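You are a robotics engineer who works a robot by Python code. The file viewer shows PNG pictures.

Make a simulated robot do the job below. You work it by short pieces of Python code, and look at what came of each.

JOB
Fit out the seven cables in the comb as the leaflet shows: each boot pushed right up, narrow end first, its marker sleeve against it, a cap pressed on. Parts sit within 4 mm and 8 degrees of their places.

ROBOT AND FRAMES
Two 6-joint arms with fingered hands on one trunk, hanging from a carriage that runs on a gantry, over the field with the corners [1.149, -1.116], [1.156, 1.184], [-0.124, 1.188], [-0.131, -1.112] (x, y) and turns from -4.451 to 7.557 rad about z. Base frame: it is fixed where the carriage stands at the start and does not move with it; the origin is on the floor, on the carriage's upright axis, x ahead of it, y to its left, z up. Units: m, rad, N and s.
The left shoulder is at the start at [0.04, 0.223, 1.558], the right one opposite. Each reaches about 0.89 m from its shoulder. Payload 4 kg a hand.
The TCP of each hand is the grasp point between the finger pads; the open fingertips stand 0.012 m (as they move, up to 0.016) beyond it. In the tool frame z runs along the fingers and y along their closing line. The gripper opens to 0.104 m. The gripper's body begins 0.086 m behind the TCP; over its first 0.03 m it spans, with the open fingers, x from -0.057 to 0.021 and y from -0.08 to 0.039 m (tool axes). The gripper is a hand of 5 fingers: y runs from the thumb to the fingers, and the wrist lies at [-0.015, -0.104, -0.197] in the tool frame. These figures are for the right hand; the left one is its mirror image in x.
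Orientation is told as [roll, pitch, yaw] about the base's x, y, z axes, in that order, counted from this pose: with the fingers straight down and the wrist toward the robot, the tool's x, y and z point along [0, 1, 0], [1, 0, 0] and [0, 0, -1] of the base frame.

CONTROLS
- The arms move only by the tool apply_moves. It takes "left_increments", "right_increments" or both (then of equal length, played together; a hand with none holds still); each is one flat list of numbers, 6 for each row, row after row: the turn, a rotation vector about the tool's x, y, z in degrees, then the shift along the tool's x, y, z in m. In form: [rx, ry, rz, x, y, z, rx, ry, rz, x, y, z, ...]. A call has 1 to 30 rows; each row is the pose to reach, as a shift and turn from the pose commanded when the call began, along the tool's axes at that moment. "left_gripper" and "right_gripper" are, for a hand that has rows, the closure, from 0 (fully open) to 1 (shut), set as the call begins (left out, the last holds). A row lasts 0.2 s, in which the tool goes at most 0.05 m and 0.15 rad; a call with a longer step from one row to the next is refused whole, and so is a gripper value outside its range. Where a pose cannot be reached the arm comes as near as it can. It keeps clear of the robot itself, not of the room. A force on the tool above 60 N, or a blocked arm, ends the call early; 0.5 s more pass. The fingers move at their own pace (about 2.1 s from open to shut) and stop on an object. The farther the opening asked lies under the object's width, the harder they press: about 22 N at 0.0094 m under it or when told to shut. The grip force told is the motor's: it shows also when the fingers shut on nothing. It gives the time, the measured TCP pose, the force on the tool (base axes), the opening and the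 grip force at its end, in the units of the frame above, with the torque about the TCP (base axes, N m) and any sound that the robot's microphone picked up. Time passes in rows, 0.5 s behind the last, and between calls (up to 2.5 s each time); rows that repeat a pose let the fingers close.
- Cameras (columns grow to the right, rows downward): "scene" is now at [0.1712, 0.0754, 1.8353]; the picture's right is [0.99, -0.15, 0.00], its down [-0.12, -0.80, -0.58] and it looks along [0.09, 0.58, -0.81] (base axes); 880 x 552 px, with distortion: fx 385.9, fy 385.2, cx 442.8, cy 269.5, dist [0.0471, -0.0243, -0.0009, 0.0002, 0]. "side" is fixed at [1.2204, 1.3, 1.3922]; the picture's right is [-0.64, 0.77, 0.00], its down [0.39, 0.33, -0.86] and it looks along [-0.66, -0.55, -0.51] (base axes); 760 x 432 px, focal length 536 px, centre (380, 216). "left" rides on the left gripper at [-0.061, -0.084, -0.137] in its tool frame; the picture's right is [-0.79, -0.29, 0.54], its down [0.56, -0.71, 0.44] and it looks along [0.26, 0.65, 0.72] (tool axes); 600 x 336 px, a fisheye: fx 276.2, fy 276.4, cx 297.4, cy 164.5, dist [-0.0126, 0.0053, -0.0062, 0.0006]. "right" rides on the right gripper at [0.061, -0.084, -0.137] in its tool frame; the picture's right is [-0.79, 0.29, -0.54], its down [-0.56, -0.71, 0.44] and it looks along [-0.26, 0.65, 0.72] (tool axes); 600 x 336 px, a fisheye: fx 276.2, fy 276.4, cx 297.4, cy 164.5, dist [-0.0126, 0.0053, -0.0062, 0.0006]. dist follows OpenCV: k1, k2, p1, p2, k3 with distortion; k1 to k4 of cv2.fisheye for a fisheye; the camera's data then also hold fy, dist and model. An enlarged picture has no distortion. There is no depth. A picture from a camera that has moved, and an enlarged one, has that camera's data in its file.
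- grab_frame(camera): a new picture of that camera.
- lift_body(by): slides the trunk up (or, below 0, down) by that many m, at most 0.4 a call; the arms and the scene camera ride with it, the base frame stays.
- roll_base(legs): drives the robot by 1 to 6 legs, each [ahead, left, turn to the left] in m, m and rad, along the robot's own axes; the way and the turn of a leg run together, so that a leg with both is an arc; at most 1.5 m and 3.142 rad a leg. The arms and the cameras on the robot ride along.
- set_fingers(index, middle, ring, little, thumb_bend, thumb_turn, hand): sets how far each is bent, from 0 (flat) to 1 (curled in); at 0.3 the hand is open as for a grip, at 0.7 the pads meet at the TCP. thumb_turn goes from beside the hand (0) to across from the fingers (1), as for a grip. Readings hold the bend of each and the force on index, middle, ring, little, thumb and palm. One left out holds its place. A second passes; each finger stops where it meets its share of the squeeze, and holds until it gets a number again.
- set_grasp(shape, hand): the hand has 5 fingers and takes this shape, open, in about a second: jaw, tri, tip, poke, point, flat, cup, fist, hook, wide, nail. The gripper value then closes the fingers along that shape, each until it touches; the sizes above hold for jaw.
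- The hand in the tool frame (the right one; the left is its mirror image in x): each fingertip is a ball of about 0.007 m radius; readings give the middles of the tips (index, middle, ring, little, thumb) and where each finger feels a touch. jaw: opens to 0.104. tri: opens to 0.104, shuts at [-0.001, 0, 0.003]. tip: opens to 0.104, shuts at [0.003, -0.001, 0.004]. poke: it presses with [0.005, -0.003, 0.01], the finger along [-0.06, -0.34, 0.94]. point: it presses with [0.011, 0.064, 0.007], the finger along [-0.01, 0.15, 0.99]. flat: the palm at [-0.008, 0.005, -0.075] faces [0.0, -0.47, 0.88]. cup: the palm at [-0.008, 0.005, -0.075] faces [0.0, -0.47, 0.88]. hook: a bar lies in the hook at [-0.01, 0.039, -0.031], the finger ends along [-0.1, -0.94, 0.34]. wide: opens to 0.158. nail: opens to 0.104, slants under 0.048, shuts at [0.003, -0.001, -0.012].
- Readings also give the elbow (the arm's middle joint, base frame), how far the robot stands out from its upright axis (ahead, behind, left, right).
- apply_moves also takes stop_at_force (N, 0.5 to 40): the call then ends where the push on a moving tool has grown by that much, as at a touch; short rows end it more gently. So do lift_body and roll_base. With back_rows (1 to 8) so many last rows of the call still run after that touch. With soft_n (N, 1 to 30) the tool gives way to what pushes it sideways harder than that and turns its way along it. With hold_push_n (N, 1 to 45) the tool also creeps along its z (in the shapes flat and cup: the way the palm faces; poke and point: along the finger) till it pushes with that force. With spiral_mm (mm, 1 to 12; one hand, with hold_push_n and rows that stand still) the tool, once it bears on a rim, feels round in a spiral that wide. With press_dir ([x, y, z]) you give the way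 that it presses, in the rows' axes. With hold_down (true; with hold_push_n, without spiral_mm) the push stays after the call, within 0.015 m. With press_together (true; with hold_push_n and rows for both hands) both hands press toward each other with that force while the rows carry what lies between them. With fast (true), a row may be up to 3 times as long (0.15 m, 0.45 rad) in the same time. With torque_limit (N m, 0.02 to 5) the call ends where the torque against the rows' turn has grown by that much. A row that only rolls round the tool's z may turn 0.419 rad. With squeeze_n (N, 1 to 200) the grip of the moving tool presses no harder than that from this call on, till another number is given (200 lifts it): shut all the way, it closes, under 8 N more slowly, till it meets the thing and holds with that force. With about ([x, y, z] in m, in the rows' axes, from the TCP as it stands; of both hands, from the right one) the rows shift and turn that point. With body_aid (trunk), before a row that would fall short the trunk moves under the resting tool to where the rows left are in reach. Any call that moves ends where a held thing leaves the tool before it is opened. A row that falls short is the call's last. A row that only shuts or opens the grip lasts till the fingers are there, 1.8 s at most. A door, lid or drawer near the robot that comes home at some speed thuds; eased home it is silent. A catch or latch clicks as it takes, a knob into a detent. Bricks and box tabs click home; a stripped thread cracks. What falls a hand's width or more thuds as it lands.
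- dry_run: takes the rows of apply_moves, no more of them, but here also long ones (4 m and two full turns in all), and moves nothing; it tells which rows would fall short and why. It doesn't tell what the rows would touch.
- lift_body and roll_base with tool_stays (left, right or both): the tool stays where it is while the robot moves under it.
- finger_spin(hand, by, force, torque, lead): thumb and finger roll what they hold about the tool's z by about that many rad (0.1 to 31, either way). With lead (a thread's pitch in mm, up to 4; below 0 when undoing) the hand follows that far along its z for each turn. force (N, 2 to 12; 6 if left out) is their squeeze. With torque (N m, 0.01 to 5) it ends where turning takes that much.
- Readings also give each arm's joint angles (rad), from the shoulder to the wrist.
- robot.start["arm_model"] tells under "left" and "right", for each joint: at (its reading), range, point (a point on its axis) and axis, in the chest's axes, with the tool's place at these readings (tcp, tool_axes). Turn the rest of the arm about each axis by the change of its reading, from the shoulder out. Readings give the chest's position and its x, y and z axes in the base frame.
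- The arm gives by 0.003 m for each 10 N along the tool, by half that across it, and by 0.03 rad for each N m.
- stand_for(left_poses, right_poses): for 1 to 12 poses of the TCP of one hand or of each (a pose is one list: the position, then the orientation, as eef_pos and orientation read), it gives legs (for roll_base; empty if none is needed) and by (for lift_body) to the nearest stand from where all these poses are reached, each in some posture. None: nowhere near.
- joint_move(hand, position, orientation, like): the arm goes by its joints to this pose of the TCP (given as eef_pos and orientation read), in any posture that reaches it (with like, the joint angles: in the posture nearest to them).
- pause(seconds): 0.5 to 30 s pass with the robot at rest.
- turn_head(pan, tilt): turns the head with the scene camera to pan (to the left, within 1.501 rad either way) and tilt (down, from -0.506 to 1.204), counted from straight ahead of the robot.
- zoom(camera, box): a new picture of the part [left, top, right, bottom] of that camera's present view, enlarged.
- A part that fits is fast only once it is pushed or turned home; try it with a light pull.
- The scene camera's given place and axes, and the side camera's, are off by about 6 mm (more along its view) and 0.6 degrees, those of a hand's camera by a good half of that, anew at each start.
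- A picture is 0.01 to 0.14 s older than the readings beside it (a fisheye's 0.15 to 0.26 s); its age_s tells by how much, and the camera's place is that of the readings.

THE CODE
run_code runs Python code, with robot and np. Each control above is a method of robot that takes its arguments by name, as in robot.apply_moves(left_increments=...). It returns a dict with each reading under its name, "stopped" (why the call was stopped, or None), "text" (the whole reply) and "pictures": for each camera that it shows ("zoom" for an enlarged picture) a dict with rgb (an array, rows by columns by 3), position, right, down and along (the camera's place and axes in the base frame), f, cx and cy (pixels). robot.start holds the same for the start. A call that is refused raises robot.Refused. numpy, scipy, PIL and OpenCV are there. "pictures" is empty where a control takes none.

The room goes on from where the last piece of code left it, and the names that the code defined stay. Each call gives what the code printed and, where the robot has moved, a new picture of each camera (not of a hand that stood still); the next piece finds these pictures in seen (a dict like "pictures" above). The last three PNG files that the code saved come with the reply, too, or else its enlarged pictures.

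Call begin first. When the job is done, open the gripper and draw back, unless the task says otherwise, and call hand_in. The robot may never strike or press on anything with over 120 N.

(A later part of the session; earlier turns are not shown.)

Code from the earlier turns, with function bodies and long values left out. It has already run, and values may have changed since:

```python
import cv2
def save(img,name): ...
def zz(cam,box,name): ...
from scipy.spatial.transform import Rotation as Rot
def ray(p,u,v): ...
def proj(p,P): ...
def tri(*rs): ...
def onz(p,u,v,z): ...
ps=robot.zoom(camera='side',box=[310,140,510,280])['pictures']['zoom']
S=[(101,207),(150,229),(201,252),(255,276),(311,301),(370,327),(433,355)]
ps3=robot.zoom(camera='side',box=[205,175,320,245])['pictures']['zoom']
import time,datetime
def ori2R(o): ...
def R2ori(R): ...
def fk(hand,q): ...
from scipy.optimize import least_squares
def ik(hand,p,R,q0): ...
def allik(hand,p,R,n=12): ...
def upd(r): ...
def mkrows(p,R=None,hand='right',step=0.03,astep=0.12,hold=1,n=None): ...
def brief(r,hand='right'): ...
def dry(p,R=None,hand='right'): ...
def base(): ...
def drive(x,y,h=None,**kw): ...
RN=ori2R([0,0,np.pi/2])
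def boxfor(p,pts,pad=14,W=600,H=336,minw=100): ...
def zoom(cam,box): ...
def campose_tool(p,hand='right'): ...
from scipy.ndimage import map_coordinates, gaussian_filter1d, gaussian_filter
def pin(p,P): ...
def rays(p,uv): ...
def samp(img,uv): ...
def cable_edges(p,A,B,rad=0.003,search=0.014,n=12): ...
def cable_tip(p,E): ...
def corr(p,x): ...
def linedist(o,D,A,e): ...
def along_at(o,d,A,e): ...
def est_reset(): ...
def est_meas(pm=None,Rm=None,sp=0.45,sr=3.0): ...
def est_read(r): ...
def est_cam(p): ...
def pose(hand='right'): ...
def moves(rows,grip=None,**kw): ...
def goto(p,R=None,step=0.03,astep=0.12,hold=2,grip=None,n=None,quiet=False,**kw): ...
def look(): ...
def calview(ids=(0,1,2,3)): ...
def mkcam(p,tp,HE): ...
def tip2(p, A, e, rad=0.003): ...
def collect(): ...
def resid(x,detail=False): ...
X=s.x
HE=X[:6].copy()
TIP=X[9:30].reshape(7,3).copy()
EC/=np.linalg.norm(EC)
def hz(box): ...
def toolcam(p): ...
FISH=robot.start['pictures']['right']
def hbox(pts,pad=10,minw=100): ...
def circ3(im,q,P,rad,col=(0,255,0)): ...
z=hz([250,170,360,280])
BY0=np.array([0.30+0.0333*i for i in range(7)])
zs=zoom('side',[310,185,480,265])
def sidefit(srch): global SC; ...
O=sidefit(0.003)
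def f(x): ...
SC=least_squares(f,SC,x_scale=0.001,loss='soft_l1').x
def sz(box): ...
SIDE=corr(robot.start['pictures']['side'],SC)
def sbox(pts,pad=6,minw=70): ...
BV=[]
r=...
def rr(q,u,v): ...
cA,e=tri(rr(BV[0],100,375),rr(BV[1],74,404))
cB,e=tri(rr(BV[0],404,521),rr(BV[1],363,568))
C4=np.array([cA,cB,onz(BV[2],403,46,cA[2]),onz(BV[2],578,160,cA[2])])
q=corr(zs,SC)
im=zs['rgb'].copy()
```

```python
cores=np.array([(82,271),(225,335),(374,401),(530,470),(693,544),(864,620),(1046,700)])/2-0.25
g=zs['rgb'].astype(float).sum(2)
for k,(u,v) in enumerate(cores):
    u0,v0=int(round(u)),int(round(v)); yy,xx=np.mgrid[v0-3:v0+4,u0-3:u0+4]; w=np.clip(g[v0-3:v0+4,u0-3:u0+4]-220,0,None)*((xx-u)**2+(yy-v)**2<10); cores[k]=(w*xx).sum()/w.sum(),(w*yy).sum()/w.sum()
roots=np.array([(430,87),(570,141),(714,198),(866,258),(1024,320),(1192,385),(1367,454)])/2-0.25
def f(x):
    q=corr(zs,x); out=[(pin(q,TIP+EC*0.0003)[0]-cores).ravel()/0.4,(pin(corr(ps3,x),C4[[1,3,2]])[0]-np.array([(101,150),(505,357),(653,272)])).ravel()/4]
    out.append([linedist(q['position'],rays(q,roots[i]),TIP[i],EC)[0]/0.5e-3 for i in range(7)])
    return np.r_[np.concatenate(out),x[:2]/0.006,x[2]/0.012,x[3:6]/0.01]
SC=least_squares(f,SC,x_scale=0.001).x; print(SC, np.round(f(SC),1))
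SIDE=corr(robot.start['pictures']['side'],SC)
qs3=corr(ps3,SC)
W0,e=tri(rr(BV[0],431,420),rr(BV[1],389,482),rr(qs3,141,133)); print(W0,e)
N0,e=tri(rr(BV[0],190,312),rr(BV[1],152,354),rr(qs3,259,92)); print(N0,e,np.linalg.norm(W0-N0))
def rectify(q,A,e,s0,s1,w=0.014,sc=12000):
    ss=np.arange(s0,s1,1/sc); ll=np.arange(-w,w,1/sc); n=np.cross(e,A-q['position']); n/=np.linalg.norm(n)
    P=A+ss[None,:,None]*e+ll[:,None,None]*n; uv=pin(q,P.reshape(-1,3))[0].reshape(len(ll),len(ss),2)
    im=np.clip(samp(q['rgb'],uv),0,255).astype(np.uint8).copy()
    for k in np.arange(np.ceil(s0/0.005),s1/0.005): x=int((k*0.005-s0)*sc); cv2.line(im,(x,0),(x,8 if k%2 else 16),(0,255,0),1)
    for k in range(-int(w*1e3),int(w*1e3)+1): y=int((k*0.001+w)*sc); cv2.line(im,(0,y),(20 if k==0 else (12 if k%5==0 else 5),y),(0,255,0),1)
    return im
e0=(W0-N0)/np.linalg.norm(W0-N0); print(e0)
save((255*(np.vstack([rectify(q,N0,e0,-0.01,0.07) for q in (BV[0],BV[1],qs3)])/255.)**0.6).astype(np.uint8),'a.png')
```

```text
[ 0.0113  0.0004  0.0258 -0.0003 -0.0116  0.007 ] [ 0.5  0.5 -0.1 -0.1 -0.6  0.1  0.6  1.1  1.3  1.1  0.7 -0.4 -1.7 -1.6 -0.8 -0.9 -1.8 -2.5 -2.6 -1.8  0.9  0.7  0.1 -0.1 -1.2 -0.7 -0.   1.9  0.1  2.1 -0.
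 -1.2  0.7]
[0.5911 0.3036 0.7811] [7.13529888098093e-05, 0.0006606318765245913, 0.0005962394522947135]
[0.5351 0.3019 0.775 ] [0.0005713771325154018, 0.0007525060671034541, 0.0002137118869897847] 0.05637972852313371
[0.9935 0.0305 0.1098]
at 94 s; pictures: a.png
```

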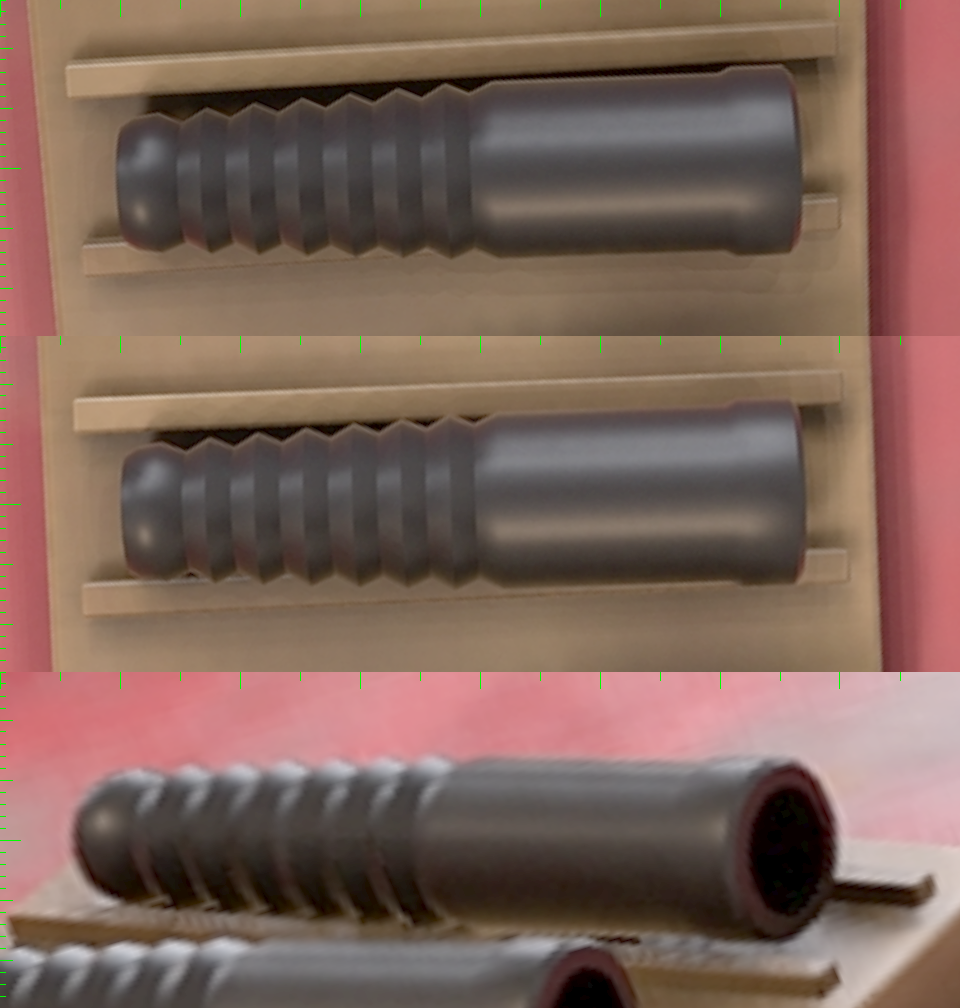

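```python
from scipy.spatial import cKDTree
pb=[(0,4.2),(0.6,5.0),(1.5,5.45),(3.2,5.7),(5.2,5.1)]
for k in range(6):
    pb+=[(7.3+4.03*k,5.95+0.25*k),(9.3+4.03*k,5.3+0.26*k)]
pb+=[(31.4,7.25),(50,7.25),(51.3,7.75),(55,7.75),(56,7.0)]
PB=np.array(pb)*1e-3
def frame(e):
    a=np.cross(e,[0.1,0.2,0.97]); a/=np.linalg.norm(a); return a,np.cross(e,a)
def contour(q,A,e,prof,step=3):
    ss=np.unique(np.r_[prof[:,0],np.arange(prof[0,0],prof[-1,0],0.0006)]); rs=np.interp(ss,prof[:,0],prof[:,1]); th=np.linspace(0,2*np.pi,120,endpoint=False); a,b=frame(e)
    U=np.outer(np.cos(th),a)+np.outer(np.sin(th),b); P=A+ss[:,None,None]*e+rs[:,None,None]*U[None]
    uv=pin(q,P.reshape(-1,3))[0].reshape(len(ss),len(th),2); lo=uv.reshape(-1,2).min(0)-5; hi=uv.reshape(-1,2).max(0)+5; k=3
    m=np.zeros((int((hi[1]-lo[1])*k),int((hi[0]-lo[0])*k)),np.uint8)
    for i in range(len(ss)-1): cv2.fillConvexPoly(m,cv2.convexHull(np.int32((uv[i:i+2].reshape(-1,2)-lo)*k*16)),255,8,4)
    c=max(cv2.findContours(m,cv2.RETR_EXTERNAL,cv2.CHAIN_APPROX_NONE)[0],key=len)[:,0].astype(float)/k+lo
    cs=gaussian_filter1d(c,5,axis=0,mode='wrap'); t=np.roll(cs,-1,0)-np.roll(cs,1,0); t/=np.linalg.norm(t,axis=1)[:,None]+1e-9; n=np.c_[-t[:,1],t[:,0]]
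    if ((cs-cs.mean(0))*n).sum()<0: n=-n
    c=c[::step*k]; n=n[::step*k]; idx=cKDTree(uv.reshape(-1,2)).query(c+n*0.3)[1]
    return P.reshape(-1,3)[idx],uv.reshape(-1,2)[idx],n,np.repeat(ss,len(th))[idx],cs
def feat(q,mode):
    im=q['rgb'].astype(float)
    if mode=='dark': F=((im[...,0]-im[...,2])/(im[...,0]+im[...,2]+25)*1.5+0.35*np.log(im[...,0]+25))[...,None]
    else:
        L=np.log(im+25); F=np.stack([L[...,0]-L[...,1],L[...,1]-L[...,2],L.mean(2)*0.8],-1)
    return gaussian_filter(F,(0.7,0.7,0))
def findedges(F,uv,n,rng,mode,thr):
    s=np.arange(-rng-2,rng+2.01,0.5); pts=uv[:,None]+s[None,:,None]*n[:,None]; t=np.c_[-n[:,1],n[:,0]]
    V=np.mean([np.stack([map_coordinates(F[...,c],[(pts+k*t[:,None])[...,1],(pts+k*t[:,None])[...,0]],order=1,mode='nearest') for c in range(F.shape[2])],-1) for k in (-1,0,1)],0)
    G=gaussian_filter1d(V,1.5,axis=1,order=1)*2; G=G[...,0] if mode=='dark' else np.linalg.norm(G,axis=2)
    Gw=G*np.exp(-0.5*(s/(rng*1.2))**2); j=4+np.argmax(Gw[:,4:-4],1); ii=np.arange(len(j)); a,b,c=G[ii,j-1],G[ii,j],G[ii,j+1]
    off=np.clip(0.5*(a-c)/np.minimum(a-2*b+c,-1e-9),-1,1); H,W=F.shape[:2]
    ok=(b>thr)&(b>=a)&(b>=c)&(uv[:,0]>rng+2)&(uv[:,0]<W-rng-3)&(uv[:,1]>rng+2)&(uv[:,1]<H-rng-3)
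    return s[j]+0.5*off,ok
def fitpart(qs,A,e,prof,mode='dark',rngs=(2.5,1.5,0.8,0.5),thr=0.04,keep=None,prior=None,dr=False):
    A=np.array(A,float); e=np.array(e,float)/np.linalg.norm(e); Fs=[feat(q,mode) for q in qs]; A0,e0=A.copy(),e.copy(); prof=prof.copy(); DR=0
    for rg in rngs:
        D=[]
        for vi,(q,F) in enumerate(zip(qs,Fs)):
            P,uv,n,s,_=contour(q,A,e,prof); sc=q['f']/pin(q,A)[1][0]*1e-3
            d,ok=findedges(F,uv,n,max(2.0,rg*sc),mode,thr)
            if keep is not None: ok&=keep(vi,q,P,uv,n,s)
            D.append((q,P[ok],(uv+n*d[:,None])[ok],n[ok],sc))
        a,b=frame(e)
        def tf(x,P):
            w=P-A; rad=w-np.outer(w@e,e); rad/=np.linalg.norm(rad,axis=1)[:,None]+1e-12
            return A+x[:3]+Rot.from_rotvec(a*x[3]+b*x[4]).apply(w+rad*x[5])
        def f(x):
            out=np.concatenate([((pin(q,tf(x,P))[0]-T)*n).sum(1)/sc/(0.12*max(1,rg)) for q,P,T,n,sc in D if len(P)]); out=np.sign(out)*np.sqrt(np.log1p(out**2)*2)
            An=A+x[:3]; en=Rot.from_rotvec(a*x[3]+b*x[4]).apply(e)
            return np.r_[out*0.5,prior(An,en) if prior else np.r_[(An-A0)/0.005,(en-e0)/0.1],x[5]/(0.0005 if dr else 1e-6)]
        s=least_squares(f,np.zeros(6),x_scale=[1e-3]*3+[0.02]*2+[1e-4]); x=s.x
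        res=[((pin(q,tf(x,P))[0]-T)*n).sum(1)/sc if len(P) else np.zeros(1) for q,P,T,n,sc in D]
        A=A+x[:3]; e=Rot.from_rotvec(a*x[3]+b*x[4]).apply(e); prof[:,1]+=x[5]; DR+=x[5]
    info=dict(n=[len(d[1]) for d in D],med=[round(float(np.median(np.abs(r_))),3) for r_ in res],dr=round(DR*1e3,3),sd=np.round(np.sqrt(np.diag(np.linalg.inv(s.jac.T@s.jac)))[:5]*1e3,2).tolist())
    return A,e,info
def draw(q,parts,im=None,gamma=0.7,col=(0,255,0)):
    if im is None: im=(255*(q['rgb']/255.)**gamma).astype(np.uint8)
    for A,e,prof in parts:
        if (pin(q,[A])[1]<0.03).any(): continue
        u=pin(q,[A])[0][0]
        if np.abs(u-300).max()>900: continue
        uv=contour(q,A,e,prof,step=2)[4]
        for a in uv[::12]: cv2.circle(im,(int(a[0]*16),int(a[1]*16)),10,col,-1,cv2.LINE_AA,4)
    return im
BOOT={}
def notback(vi,q,P,uv,n,s): return np.ones(len(s),bool)
t=time.time()
init={}
for i in range(7):
    y=0.3025+0.0327*i
    init[i]=([0.535,y,0.775],[1,0,0.1])
for i,(qq,uv) in {1:(BV[0],(283,197)),3:(BV[2],(172,362)),4:(BV[2],(266,251)),6:(BV[2],(397,85))}.items(): init[i]=([onz(qq,*uv,0.775)[0],init[i][0][1],0.775],[1,0,0.1])
init[2]=([onz(BV[0],570,220,0.775)[0],init[2][0][1],0.775],[-1,0,0.1]); init[5]=([onz(BV[2],513,260,0.775)[0],init[5][0][1],0.775],[-1,0,0.1])
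qc3=None
for i in range(7):
    qs=[BV[0],BV[1],qs3] if i<3 else [BV[2],qs3]
    A,e,info=fitpart(qs,*init[i],PB); BOOT[i]=(A,e); print(i,A,e,A+e*0.041,info)
print(time.time()-t)
pp=[(A,e,PB) for A,e in BOOT.values()]
save(np.hstack([draw(q,pp) for q in (BV[0],BV[2])]),'a.png'); save(draw(qs3,pp),'b.png')
```

```text
0 [0.5354 0.3013 0.7755] [0.9969 0.0277 0.0733] [0.5763 0.3025 0.7785] {'n': [63, 75, 24], 'med': [0.187, 0.089, 0.068], 'dr': np.float64(0.0), 'sd': [0.04, 0.05, 0.11, 3.06, 1.49]}
1 [0.5355 0.3338 0.7756] [0.9968 0.0063 0.0801] [0.5763 0.3341 0.7789] {'n': [76, 41, 36], 'med': [0.11, 0.117, 0.085], 'dr': np.float64(-0.0), 'sd': [0.07, 0.05, 0.08, 2.19, 1.56]}
2 [0.6011 0.3669 0.7747] [-0.9946 -0.0074  0.1038] [0.5603 0.3666 0.7789] {'n': [41, 53, 38], 'med': [0.168, 0.08, 0.216], 'dr': np.float64(0.0), 'sd': [0.04, 0.07, 0.1, 2.98, 2.21]}
3 [0.5359 0.4006 0.7761] [ 0.9986 -0.0066  0.0532] [0.5769 0.4003 0.7783] {'n': [75, 38], 'med': [0.035, 0.075], 'dr': np.float64(0.0), 'sd': [0.05, 0.05, 0.09, 2.67, 1.67]}
4 [0.5363 0.4337 0.775 ] [0.996  0.0025 0.0893] [0.5771 0.4338 0.7786] {'n': [72, 33], 'med': [0.056, 0.114], 'dr': np.float64(0.0), 'sd': [0.05, 0.06, 0.07, 2.47, 2.04]}
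5 [0.5936 0.4663 0.7756] [-0.997   0.0141  0.0764] [0.5527 0.4669 0.7787] {'n': [55, 32], 'med': [0.081, 0.038], 'dr': np.float64(-0.0), 'sd': [0.05, 0.07, 0.09, 2.6, 2.38]}
6 [0.5365 0.4995 0.7749] [0.996  0.0033 0.0896] [0.5774 0.4997 0.7786] {'n': [68, 32], 'med': [0.093, 0.06], 'dr': np.float64(-0.0), 'sd': [0.07, 0.08, 0.08, 2.27, 2.41]}
4.9531896114349365
at 94 s; pictures: a.png, b.png
```

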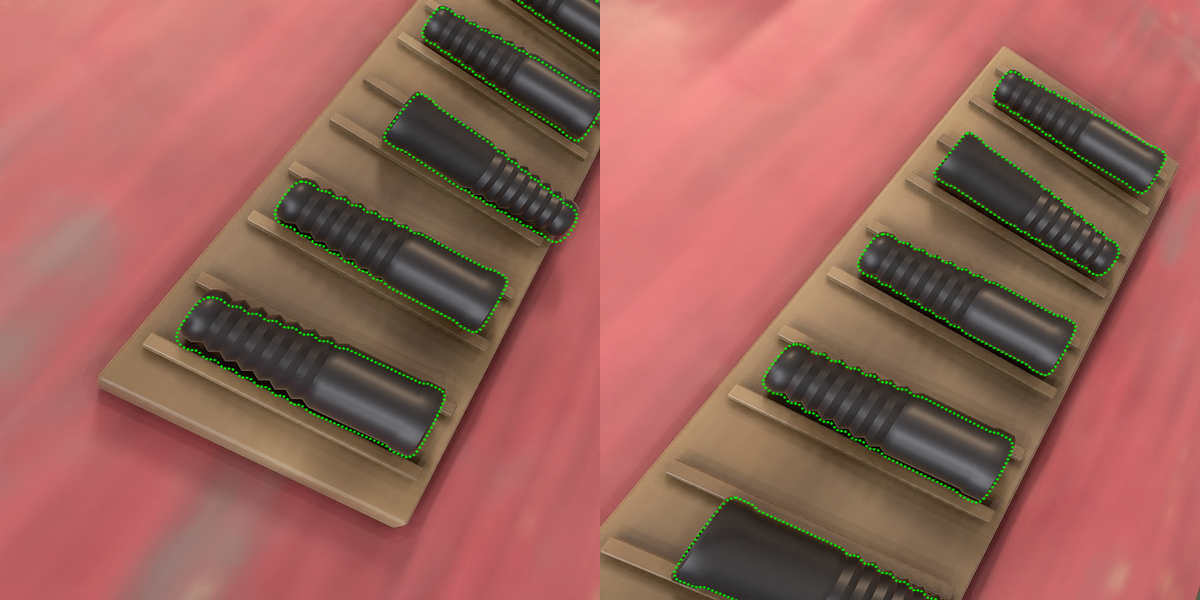

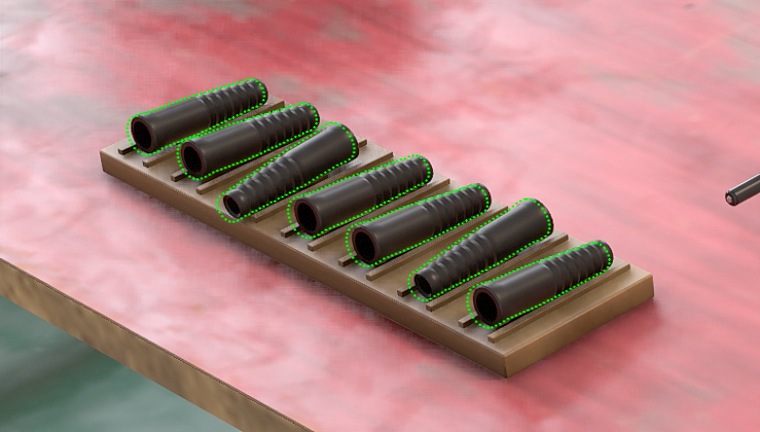

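```python
def Rfromx(x,y=(0,1,0)):
    x=np.array(x,float)/np.linalg.norm(x); y=np.array(y,float); y=y-x*(y@x); y/=np.linalg.norm(y); return np.c_[x,y,np.cross(x,y)]
def bootgrasp(i):
    A,e=BOOT[i]; sg=np.sign(e[0]); c=A+e*0.039; c[2]=0.7785; c[1]=0.3026+0.03283*i
    e=np.array([sg,-0.003*sg,0.08]); R=Rfromx(-e,(0,sg,0)); return c-R[:,2]*0.003,R
G,RG=bootgrasp(0); print(G,R2ori(RG))
r=goto(G+[0,0,0.05],RG,grip=0.815,hold=3); look()
r=goto(G+[0,0,0.022],RG,hold=3); print(r['right_fingertips'])
HB=[245,165,355,275]
q=hz(HB)
A,e,info=fitpart([q],*BOOT[0],PB,prior=lambda A,e:np.r_[(A-BOOT[0][0])/[0.005,0.005,0.0003],(e-BOOT[0][1])/[.1,.1,.005]]); print(A+e*0.039,e,info)
save(draw(q,[(A,e,PB)]),'a.png')
save(sz(sbox([G,G+[0,0,0.05]],minw=80))['rgb'],'b.png')
```

```text
[0.574  0.3026 0.7815] [-0.0798 -0.0002  1.5678]
t 95.2 p [0.5752, 0.3037, 0.8315] o [-0.082, -0.004, 1.569] F [-0.16, -0.33, 0.04] w 0.0201 g 0.0 ff [0.0, 0.1, 0.0, 0.0, 0.1, 0.0] stop None
t 96.1 p [0.5727, 0.3037, 0.803] o [-0.082, -0.004, 1.569] F [0.06, 0.3, -0.44] w 0.0201 g 0.1 ff [0.0, 0.0, 0.1, 0.0, 0.0, 0.0] stop None
[[0.0074, 0.0172, 0.0038], [-0.0102, 0.0159, 0.0038], [-0.0261, -0.0069, -0.0551], [-0.0415, -0.0092, -0.0624], [0.0006, -0.0183, 0.0032]]
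[0.5741 0.3027 0.7785] [0.9971 0.0038 0.0759] {'n': [113], 'med': [0.064], 'dr': np.float64(-0.0), 'sd': [0.13, 0.15, 0.25, 3.62, 3.68]}
at 96 s; pictures: scene, right, side, a.png, b.png
```

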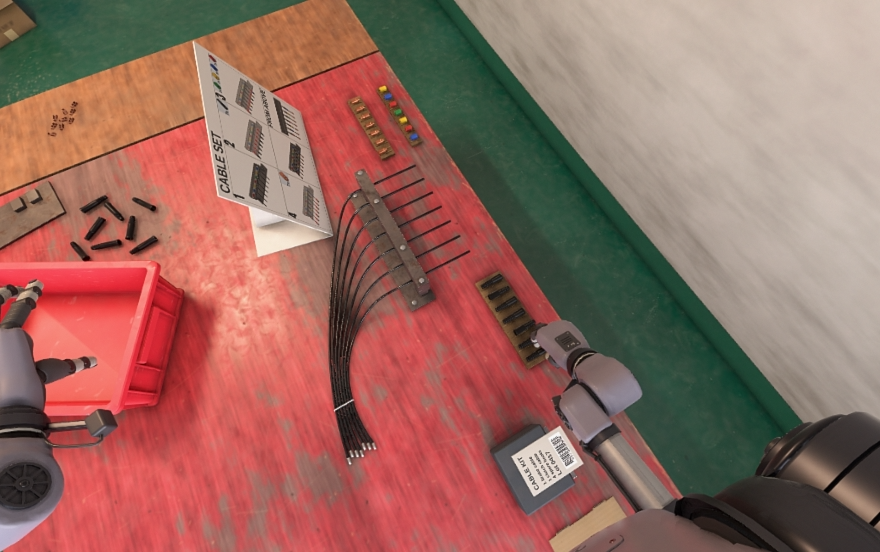

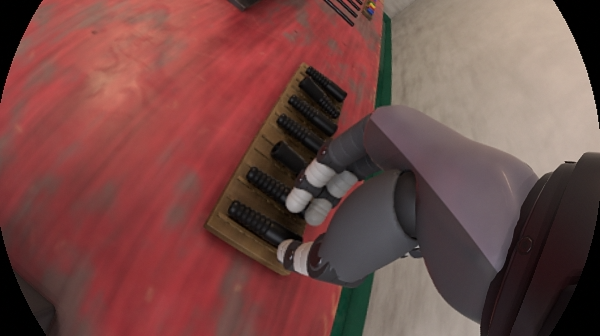

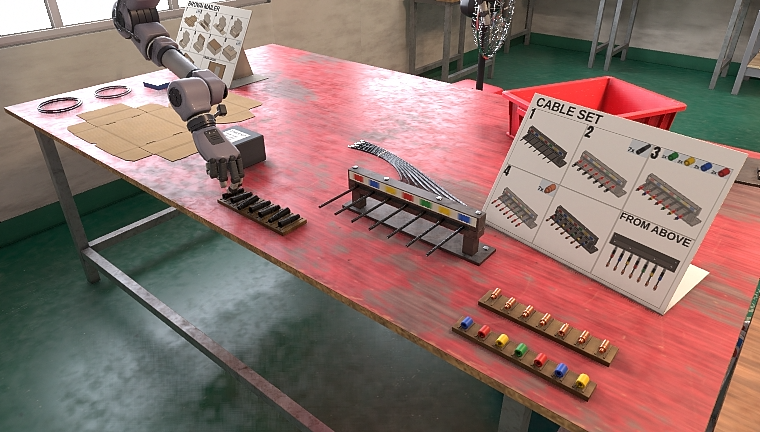

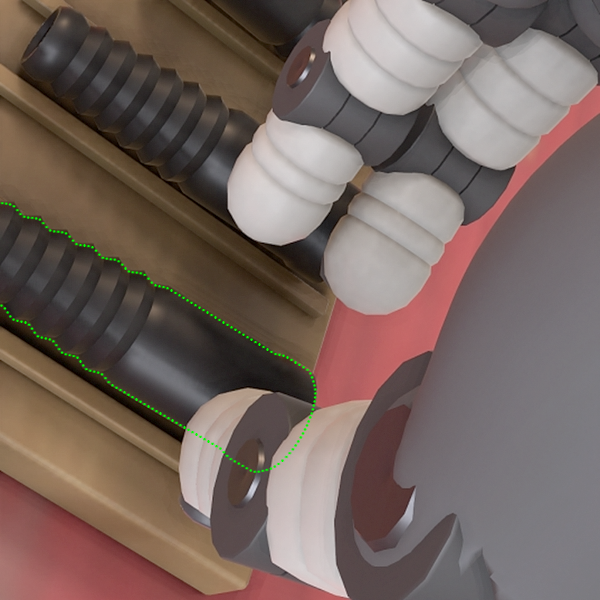

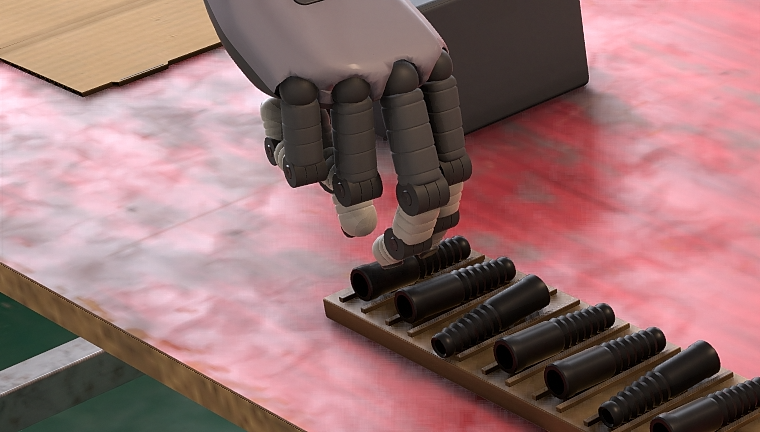

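```python
qt=toolcam(q)
def onx(q,u,v,x):
    o,d=rr(q,u,v); return o+d*(x-o[0])/d[0]
qs=sz(sbox([G+[0,0,0.02],G+[0,0,0.06]],minw=60)); 
P_,R_=pose()
for x in (0.014,0.016): print('index joint',onx(qt,303,68,x), 'thumb joint',onx(qt,247,470,x-0.007))
print(onx(qt,278,192,0.0075), onx(qt,380,257,-0.010))
im=qs['rgb'].copy()
for f_ in r['right_fingertips']: circ3(im,qs,P_+R_@np.array(f_),0.007)
save(cv2.resize(im,None,fx=1.5,fy=1.5),'b.png')
# look at the hand with the head camera too
p=robot.grab_frame(camera='scene')['pictures']['scene']; u,v=proj(p,P_+[0,0,0.02]); zz('scene',[u-45,v-30,u+45,v+30],'a.png')
```

```text
index joint [ 0.014   0.0264 -0.0089] thumb joint [ 0.007  -0.0273 -0.0153]
index joint [ 0.016   0.0223 -0.0137] thumb joint [ 0.009  -0.0292 -0.0194]
[0.0075 0.0146 0.0003] [-0.01    0.0156  0.0013]
at 96 s; pictures: b.png, a.png
```

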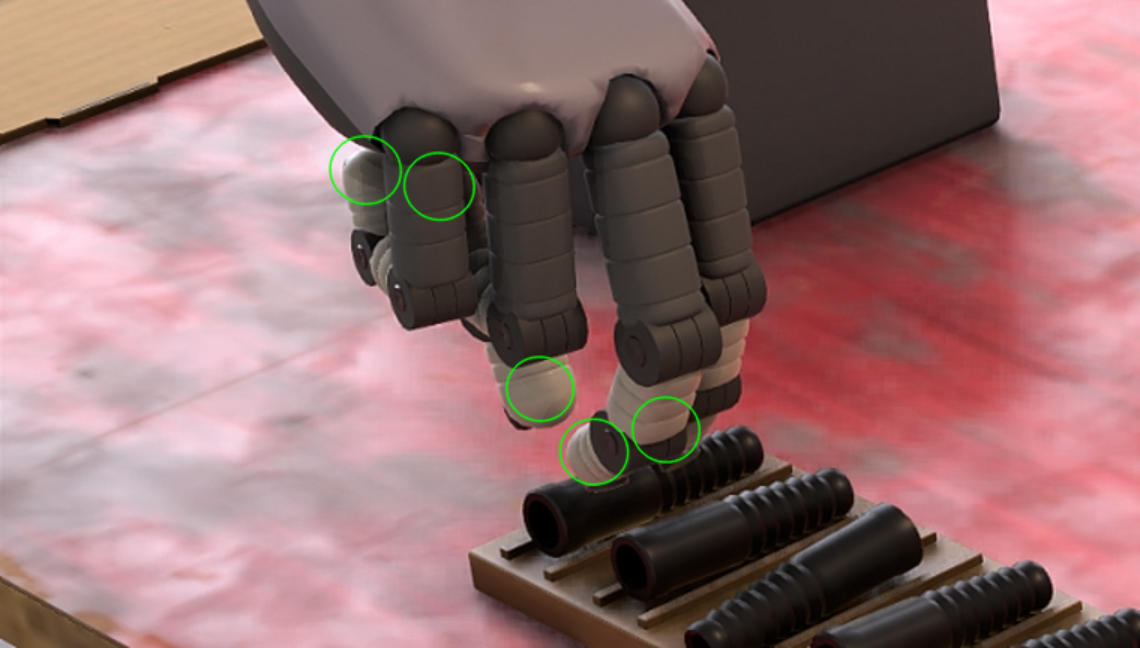

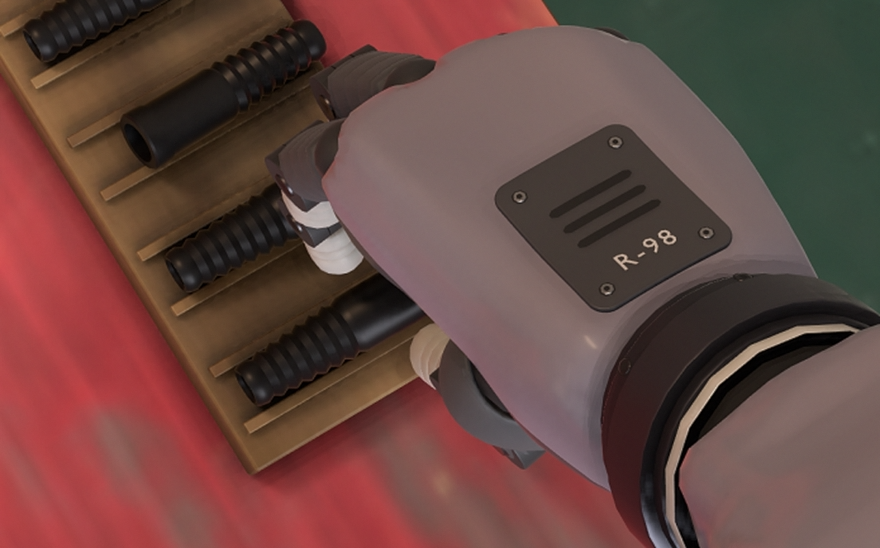

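```python
r=goto(G+[0,-0.0008,0],RG,step=0.004,hold=2,stop_at_force=3); print(r['text'][:300])
HB=[222,150,345,273]
q1=hz(HB)
r=moves([[0]*6]*5,grip=1.0,squeeze_n=12); brief(r); print(r['right_fingertips']); print({k:v for k,v in r.items() if 'touch' in k})
q2=hz(HB)
save(np.hstack([q1['rgb'],q2['rgb']]),'a.png')
```

```text
t 98.0 p [0.5745, 0.3023, 0.7869] o [-0.086, -0.008, 1.57] F [1.2, -0.3, 1.3] w 0.0205 g 0.1 ff [0.0, 1.2, 0.1, 0.0, 0.0, 0.0] stop stopped in row 7 (right hand): the force on the tool changed by as much as was asked; the commanded pose now lies on the row's line, as far along as the tool got
time_s: 98.0
left_eef_pos: [-0.08, 0.6345, 1.1493]
left_orientation: [0.0, -0.702, 1.558]
left_ft_force: [-0.1, -0.1, 0.1]
left_moment: [0.0, 0.02, 0.01]
left_gripper_width: 0.1035
left_grip_force: 0.1
left_shape: jaw
left_bend: [0.3, 0.3, 0.3, 0.3, 0.3, 0.98]
left_finger forces: [0.0, 0.0, 0.1, 0.0
t 99.6 p [0.5745, 0.3025, 0.7872] o [-0.085, -0.005, 1.568] F [0.09, 0.12, 0.72] w 0.0109 g 4.4 ff [1.4, 3.5, 0.0, 0.0, 4.3, 0.0] stop None
[[0.0078, 0.0123, 0.0029], [-0.0104, 0.0109, 0.0039], [-0.0263, -0.0065, -0.0616], [-0.0417, -0.0104, -0.0663], [-0.0007, -0.0126, 0.0028]]
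{'right_touch': [[0.0074, 0.0073, 0.0041], [-0.0098, 0.0054, 0.0061], None, None, [0.0, -0.0072, 0.0059]]}
at 100 s; pictures: scene, right, side, a.png
```

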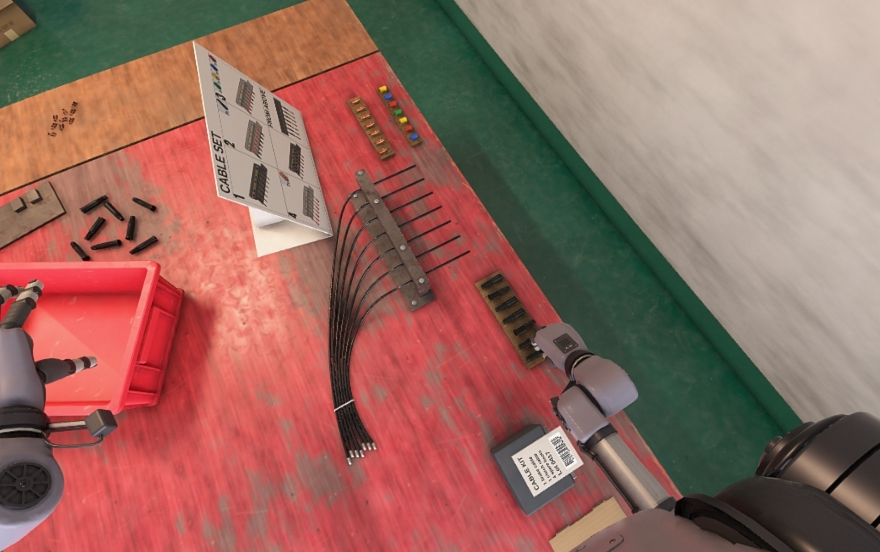

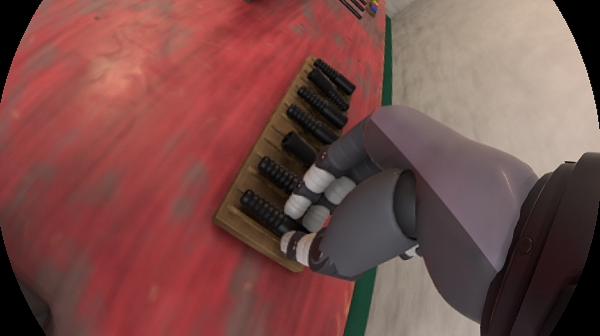

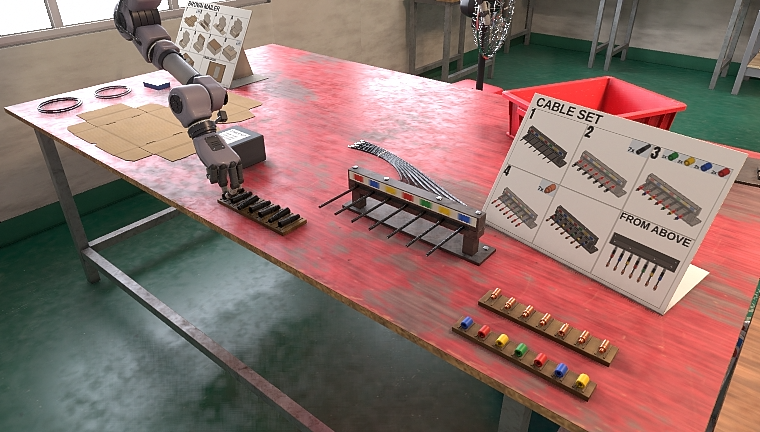

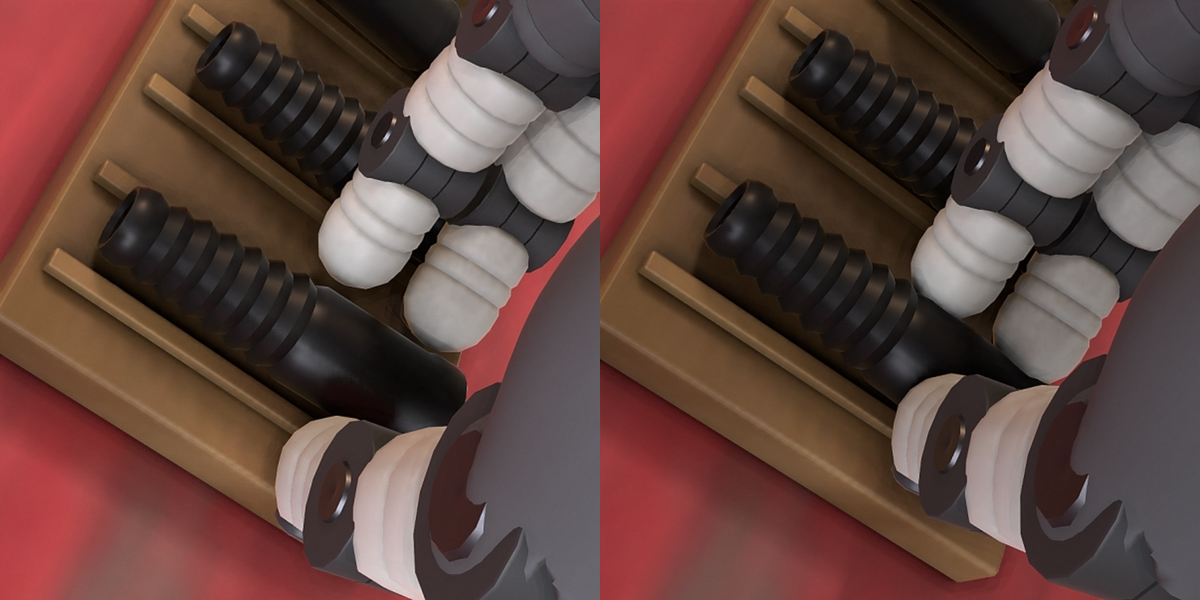

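```python
r=moves([[0]*6]*4,grip=0.84); brief(r)
r=goto(pose()[0]+[0,0,0.045],step=0.01,hold=2)
q=hz(hbox([[x,y,0.775] for x in (0.53,0.60) for y in (0.30,0.34)]))
save(draw(q,[(A,e,PB) for A,e in BOOT.values()]),'a.png')
G,RG=bootgrasp(6); print(G)
r=goto(G+[0,0,0.05],RG,grip=0.82,hold=3); look()
r=goto(G+[0,0,0.022],RG,hold=3); print(r['right_fingertips'])
def refit_tray(i,q,PARTS,prof,mode='dark'):
    A0,e0=PARTS[i]
    return fitpart([q],A0,e0,prof,mode=mode,rngs=(2.0,1.2,0.7,0.5),prior=lambda A,e:np.r_[(A-A0)/[0.005,0.005,0.0003],(e-e0)/[.1,.1,.005]])
q=hz([215,170,325,280]); A,e,info=refit_tray(6,q,BOOT,PB); print(A+e*0.039,e,info)
save(draw(q,[(A,e,PB)]),'b.png')
```

```text
t 101.2 p [0.5744, 0.3022, 0.7868] o [-0.085, -0.005, 1.568] F [-0.1, 0.03, 0.57] w 0.0175 g 0.0 ff [0.1, 0.3, 0.0, 0.1, 0.0, 0.0] stop None
t 102.9 p [0.5738, 0.3011, 0.8319] o [-0.085, -0.005, 1.568] F [-0.06, -0.11, 0.49] w 0.0164 g 0.0 ff [0.1, 0.0, 0.0, 0.0, 0.0, 0.0] stop None
[0.5752 0.4996 0.7815]
t 105.1 p [0.5764, 0.4987, 0.8323] o [-0.082, -0.004, 1.569] F [-0.16, 0.02, -0.32] w 0.0161 g 0.0 ff [0.0, 0.1, 0.0, 0.1, 0.0, 0.0] stop None
t 106.1 p [0.5749, 0.5012, 0.8046] o [-0.082, -0.004, 1.569] F [0.4, 0.26, -0.47] w 0.0161 g 0.1 ff [0.1, 0.1, 0.0, 0.0, 0.1, 0.0] stop None
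[[0.0076, 0.0172, 0.004], [-0.01, 0.0174, 0.0039], [-0.0262, -0.0071, -0.0558], [-0.0417, -0.0099, -0.0625], [-0.001, -0.0176, 0.0044]]
[0.5755 0.4998 0.7782] [ 0.9961 -0.0057  0.0878] {'n': [113], 'med': [0.034], 'dr': np.float64(-0.0), 'sd': [0.08, 0.15, 0.26, 3.81, 3.74]}
at 106 s; pictures: scene, right, side, a.png, b.png
```

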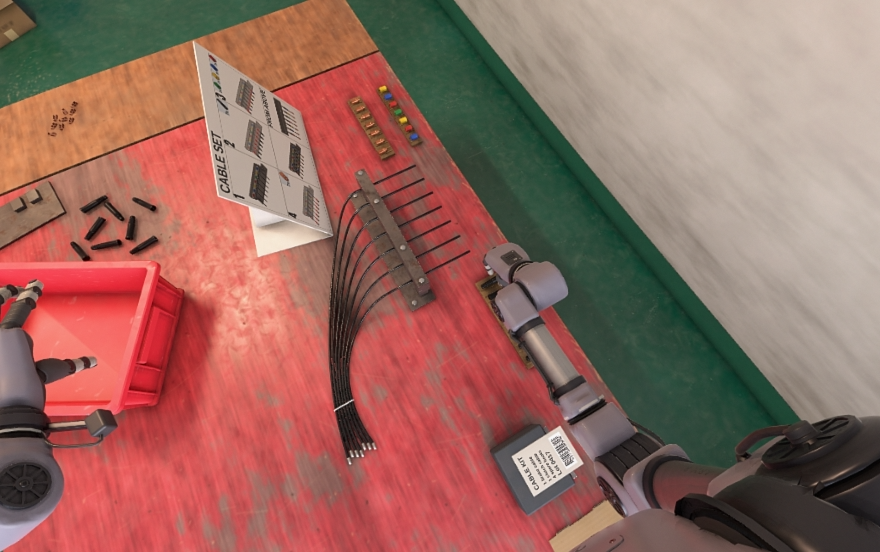

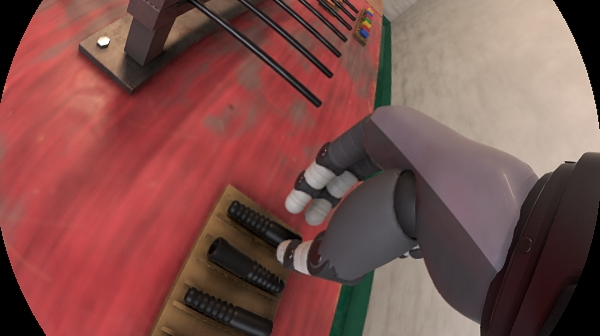

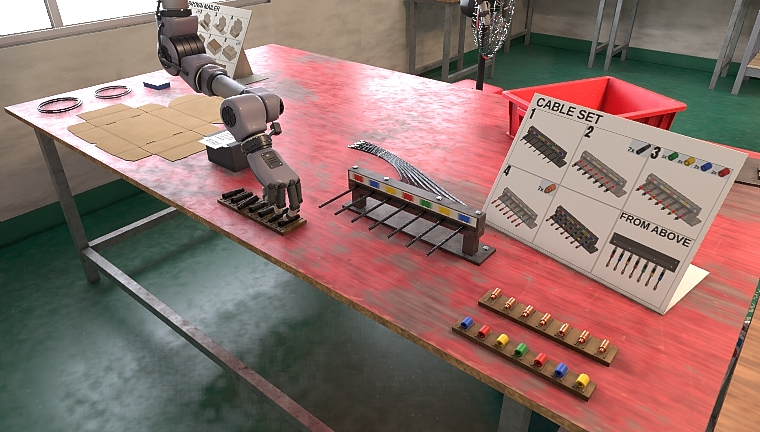

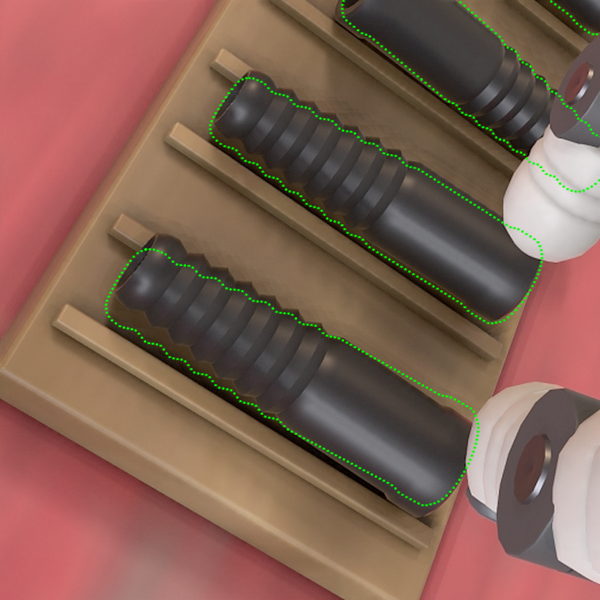

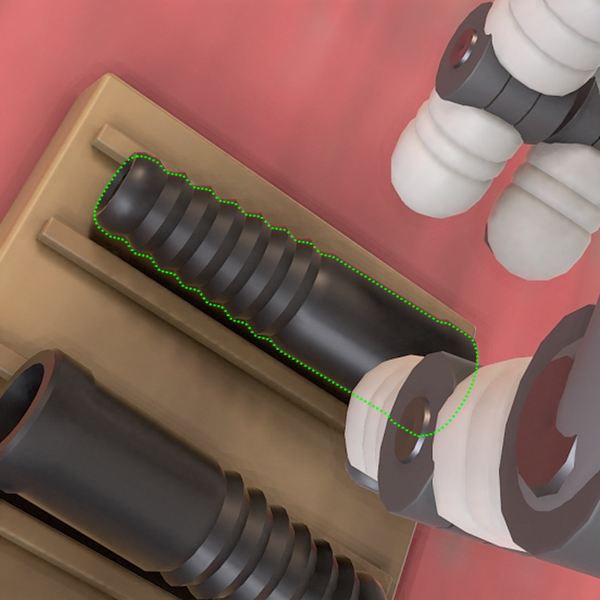

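```python
def touches(r): return r.get('right_touch')
r=goto(G+[0,0.0015,0],RG,step=0.004,hold=2,stop_at_force=3); print(touches(r))
q1=hz(HB)
if not r['stopped']:
    r=moves([[0]*6]*6,grip=1.0,squeeze_n=12); brief(r); print(r['right_fingertips'],touches(r))
q2=hz(HB)
save(np.hstack([q1['rgb'],q2['rgb']]),'a.png')
```

```text
t 108.1 p [0.5757, 0.5008, 0.7826] o [-0.082, -0.004, 1.569] F [-0.7, -0.6, 1.1] w 0.019 g 0.0 ff [0.0, 0.0, 0.0, 0.0, 0.0, 0.1] stop stopped in row 7 (right hand): the force on the tool changed by as much as was asked; the commanded pose now lies on the row's line, as far along as the tool got
None
at 108 s; pictures: scene, right, side, a.png
```

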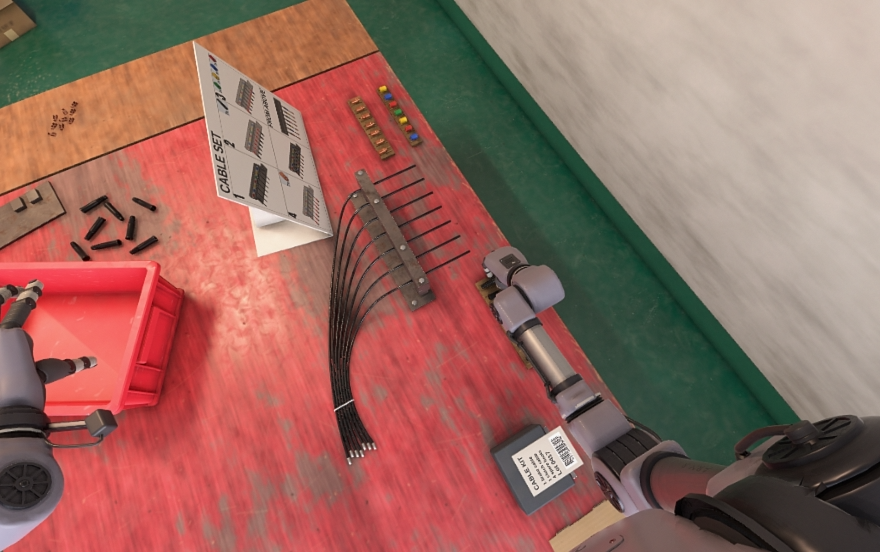

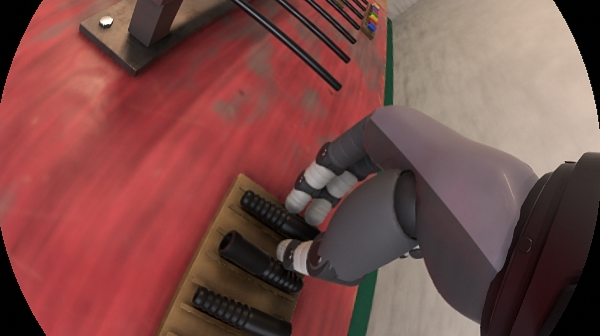

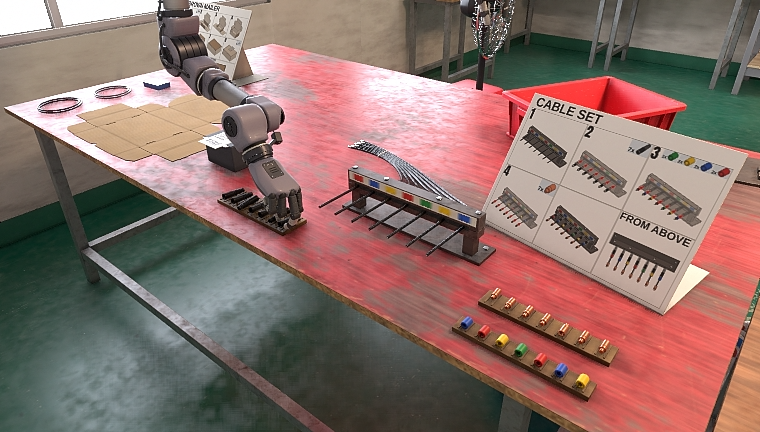

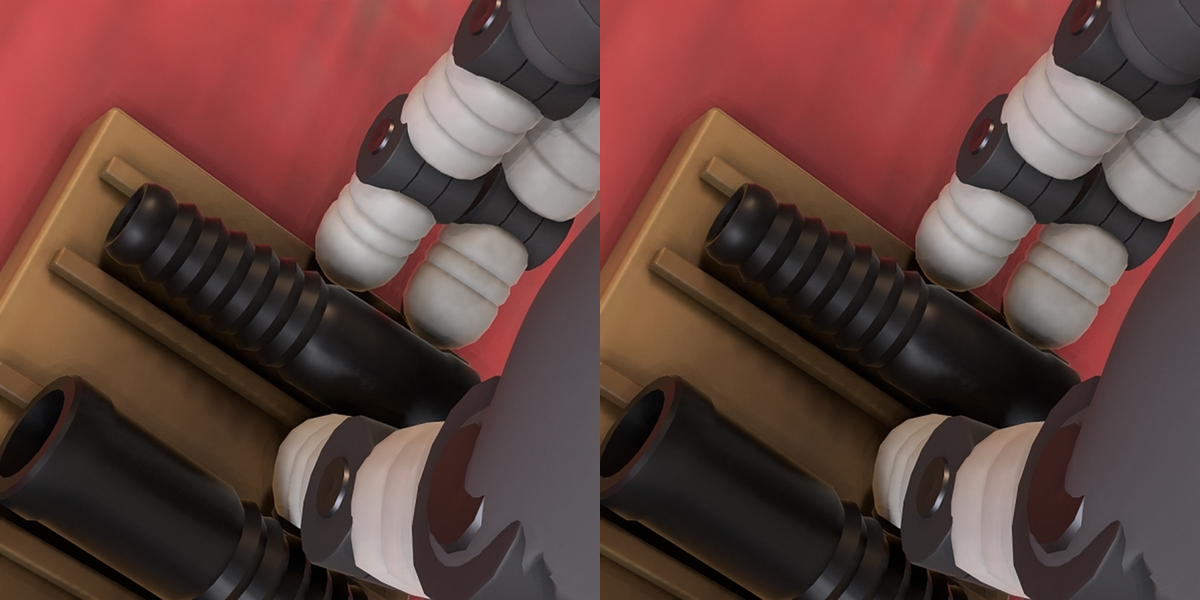

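```python
r=moves([[0]*6]*7,grip=1.0,squeeze_n=12); brief(r); print(r['right_fingertips'],touches(r))
q2=hz(HB)
r=goto(pose()[0]+[0,0,0.05],step=0.008,hold=3); print(r['right_fingertips'],touches(r))
q3=hz(HB)
save(np.hstack([q2['rgb'],q3['rgb']]),'a.png')
P_,R_=pose(); qs=sz(sbox([P_+[0.03,0,0],P_+[-0.05,0,0]],minw=70)); save(qs['rgb'],'b.png')
```

```text
t 109.9 p [0.5757, 0.5009, 0.7829] o [-0.082, -0.004, 1.569] F [-0.04, 0.21, 0.74] w 0.0091 g 11.8 ff [6.8, 5.4, 0.1, 0.0, 11.6, 0.0] stop None
[[0.0059, 0.0105, 0.004], [-0.0097, 0.0107, 0.0038], [-0.0273, -0.0063, -0.0656], [-0.0422, -0.0089, -0.0688], [0.0004, -0.0139, 0.0028]] [[0.0069, 0.0072, 0.0046], [-0.0103, 0.0061, 0.0035], None, None, [-0.0007, -0.0092, 0.0025]]
t 112.2 p [0.5754, 0.502, 0.8335] o [-0.082, -0.004, 1.569] F [-0.21, -0.09, 0.09] w 0.0091 g 11.6 ff [6.2, 5.2, 0.0, 0.0, 11.5, 0.0] stop None
[[0.0059, 0.0105, 0.004], [-0.0097, 0.0107, 0.0038], [-0.027, -0.0044, -0.066], [-0.0426, -0.008, -0.0704], [0.0004, -0.0139, 0.0028]] [[0.0056, 0.0065, 0.004], [-0.01, 0.0062, 0.0043], None, None, [-0.0004, -0.0089, 0.0042]]
at 112 s; pictures: scene, right, side, a.png, b.png
```

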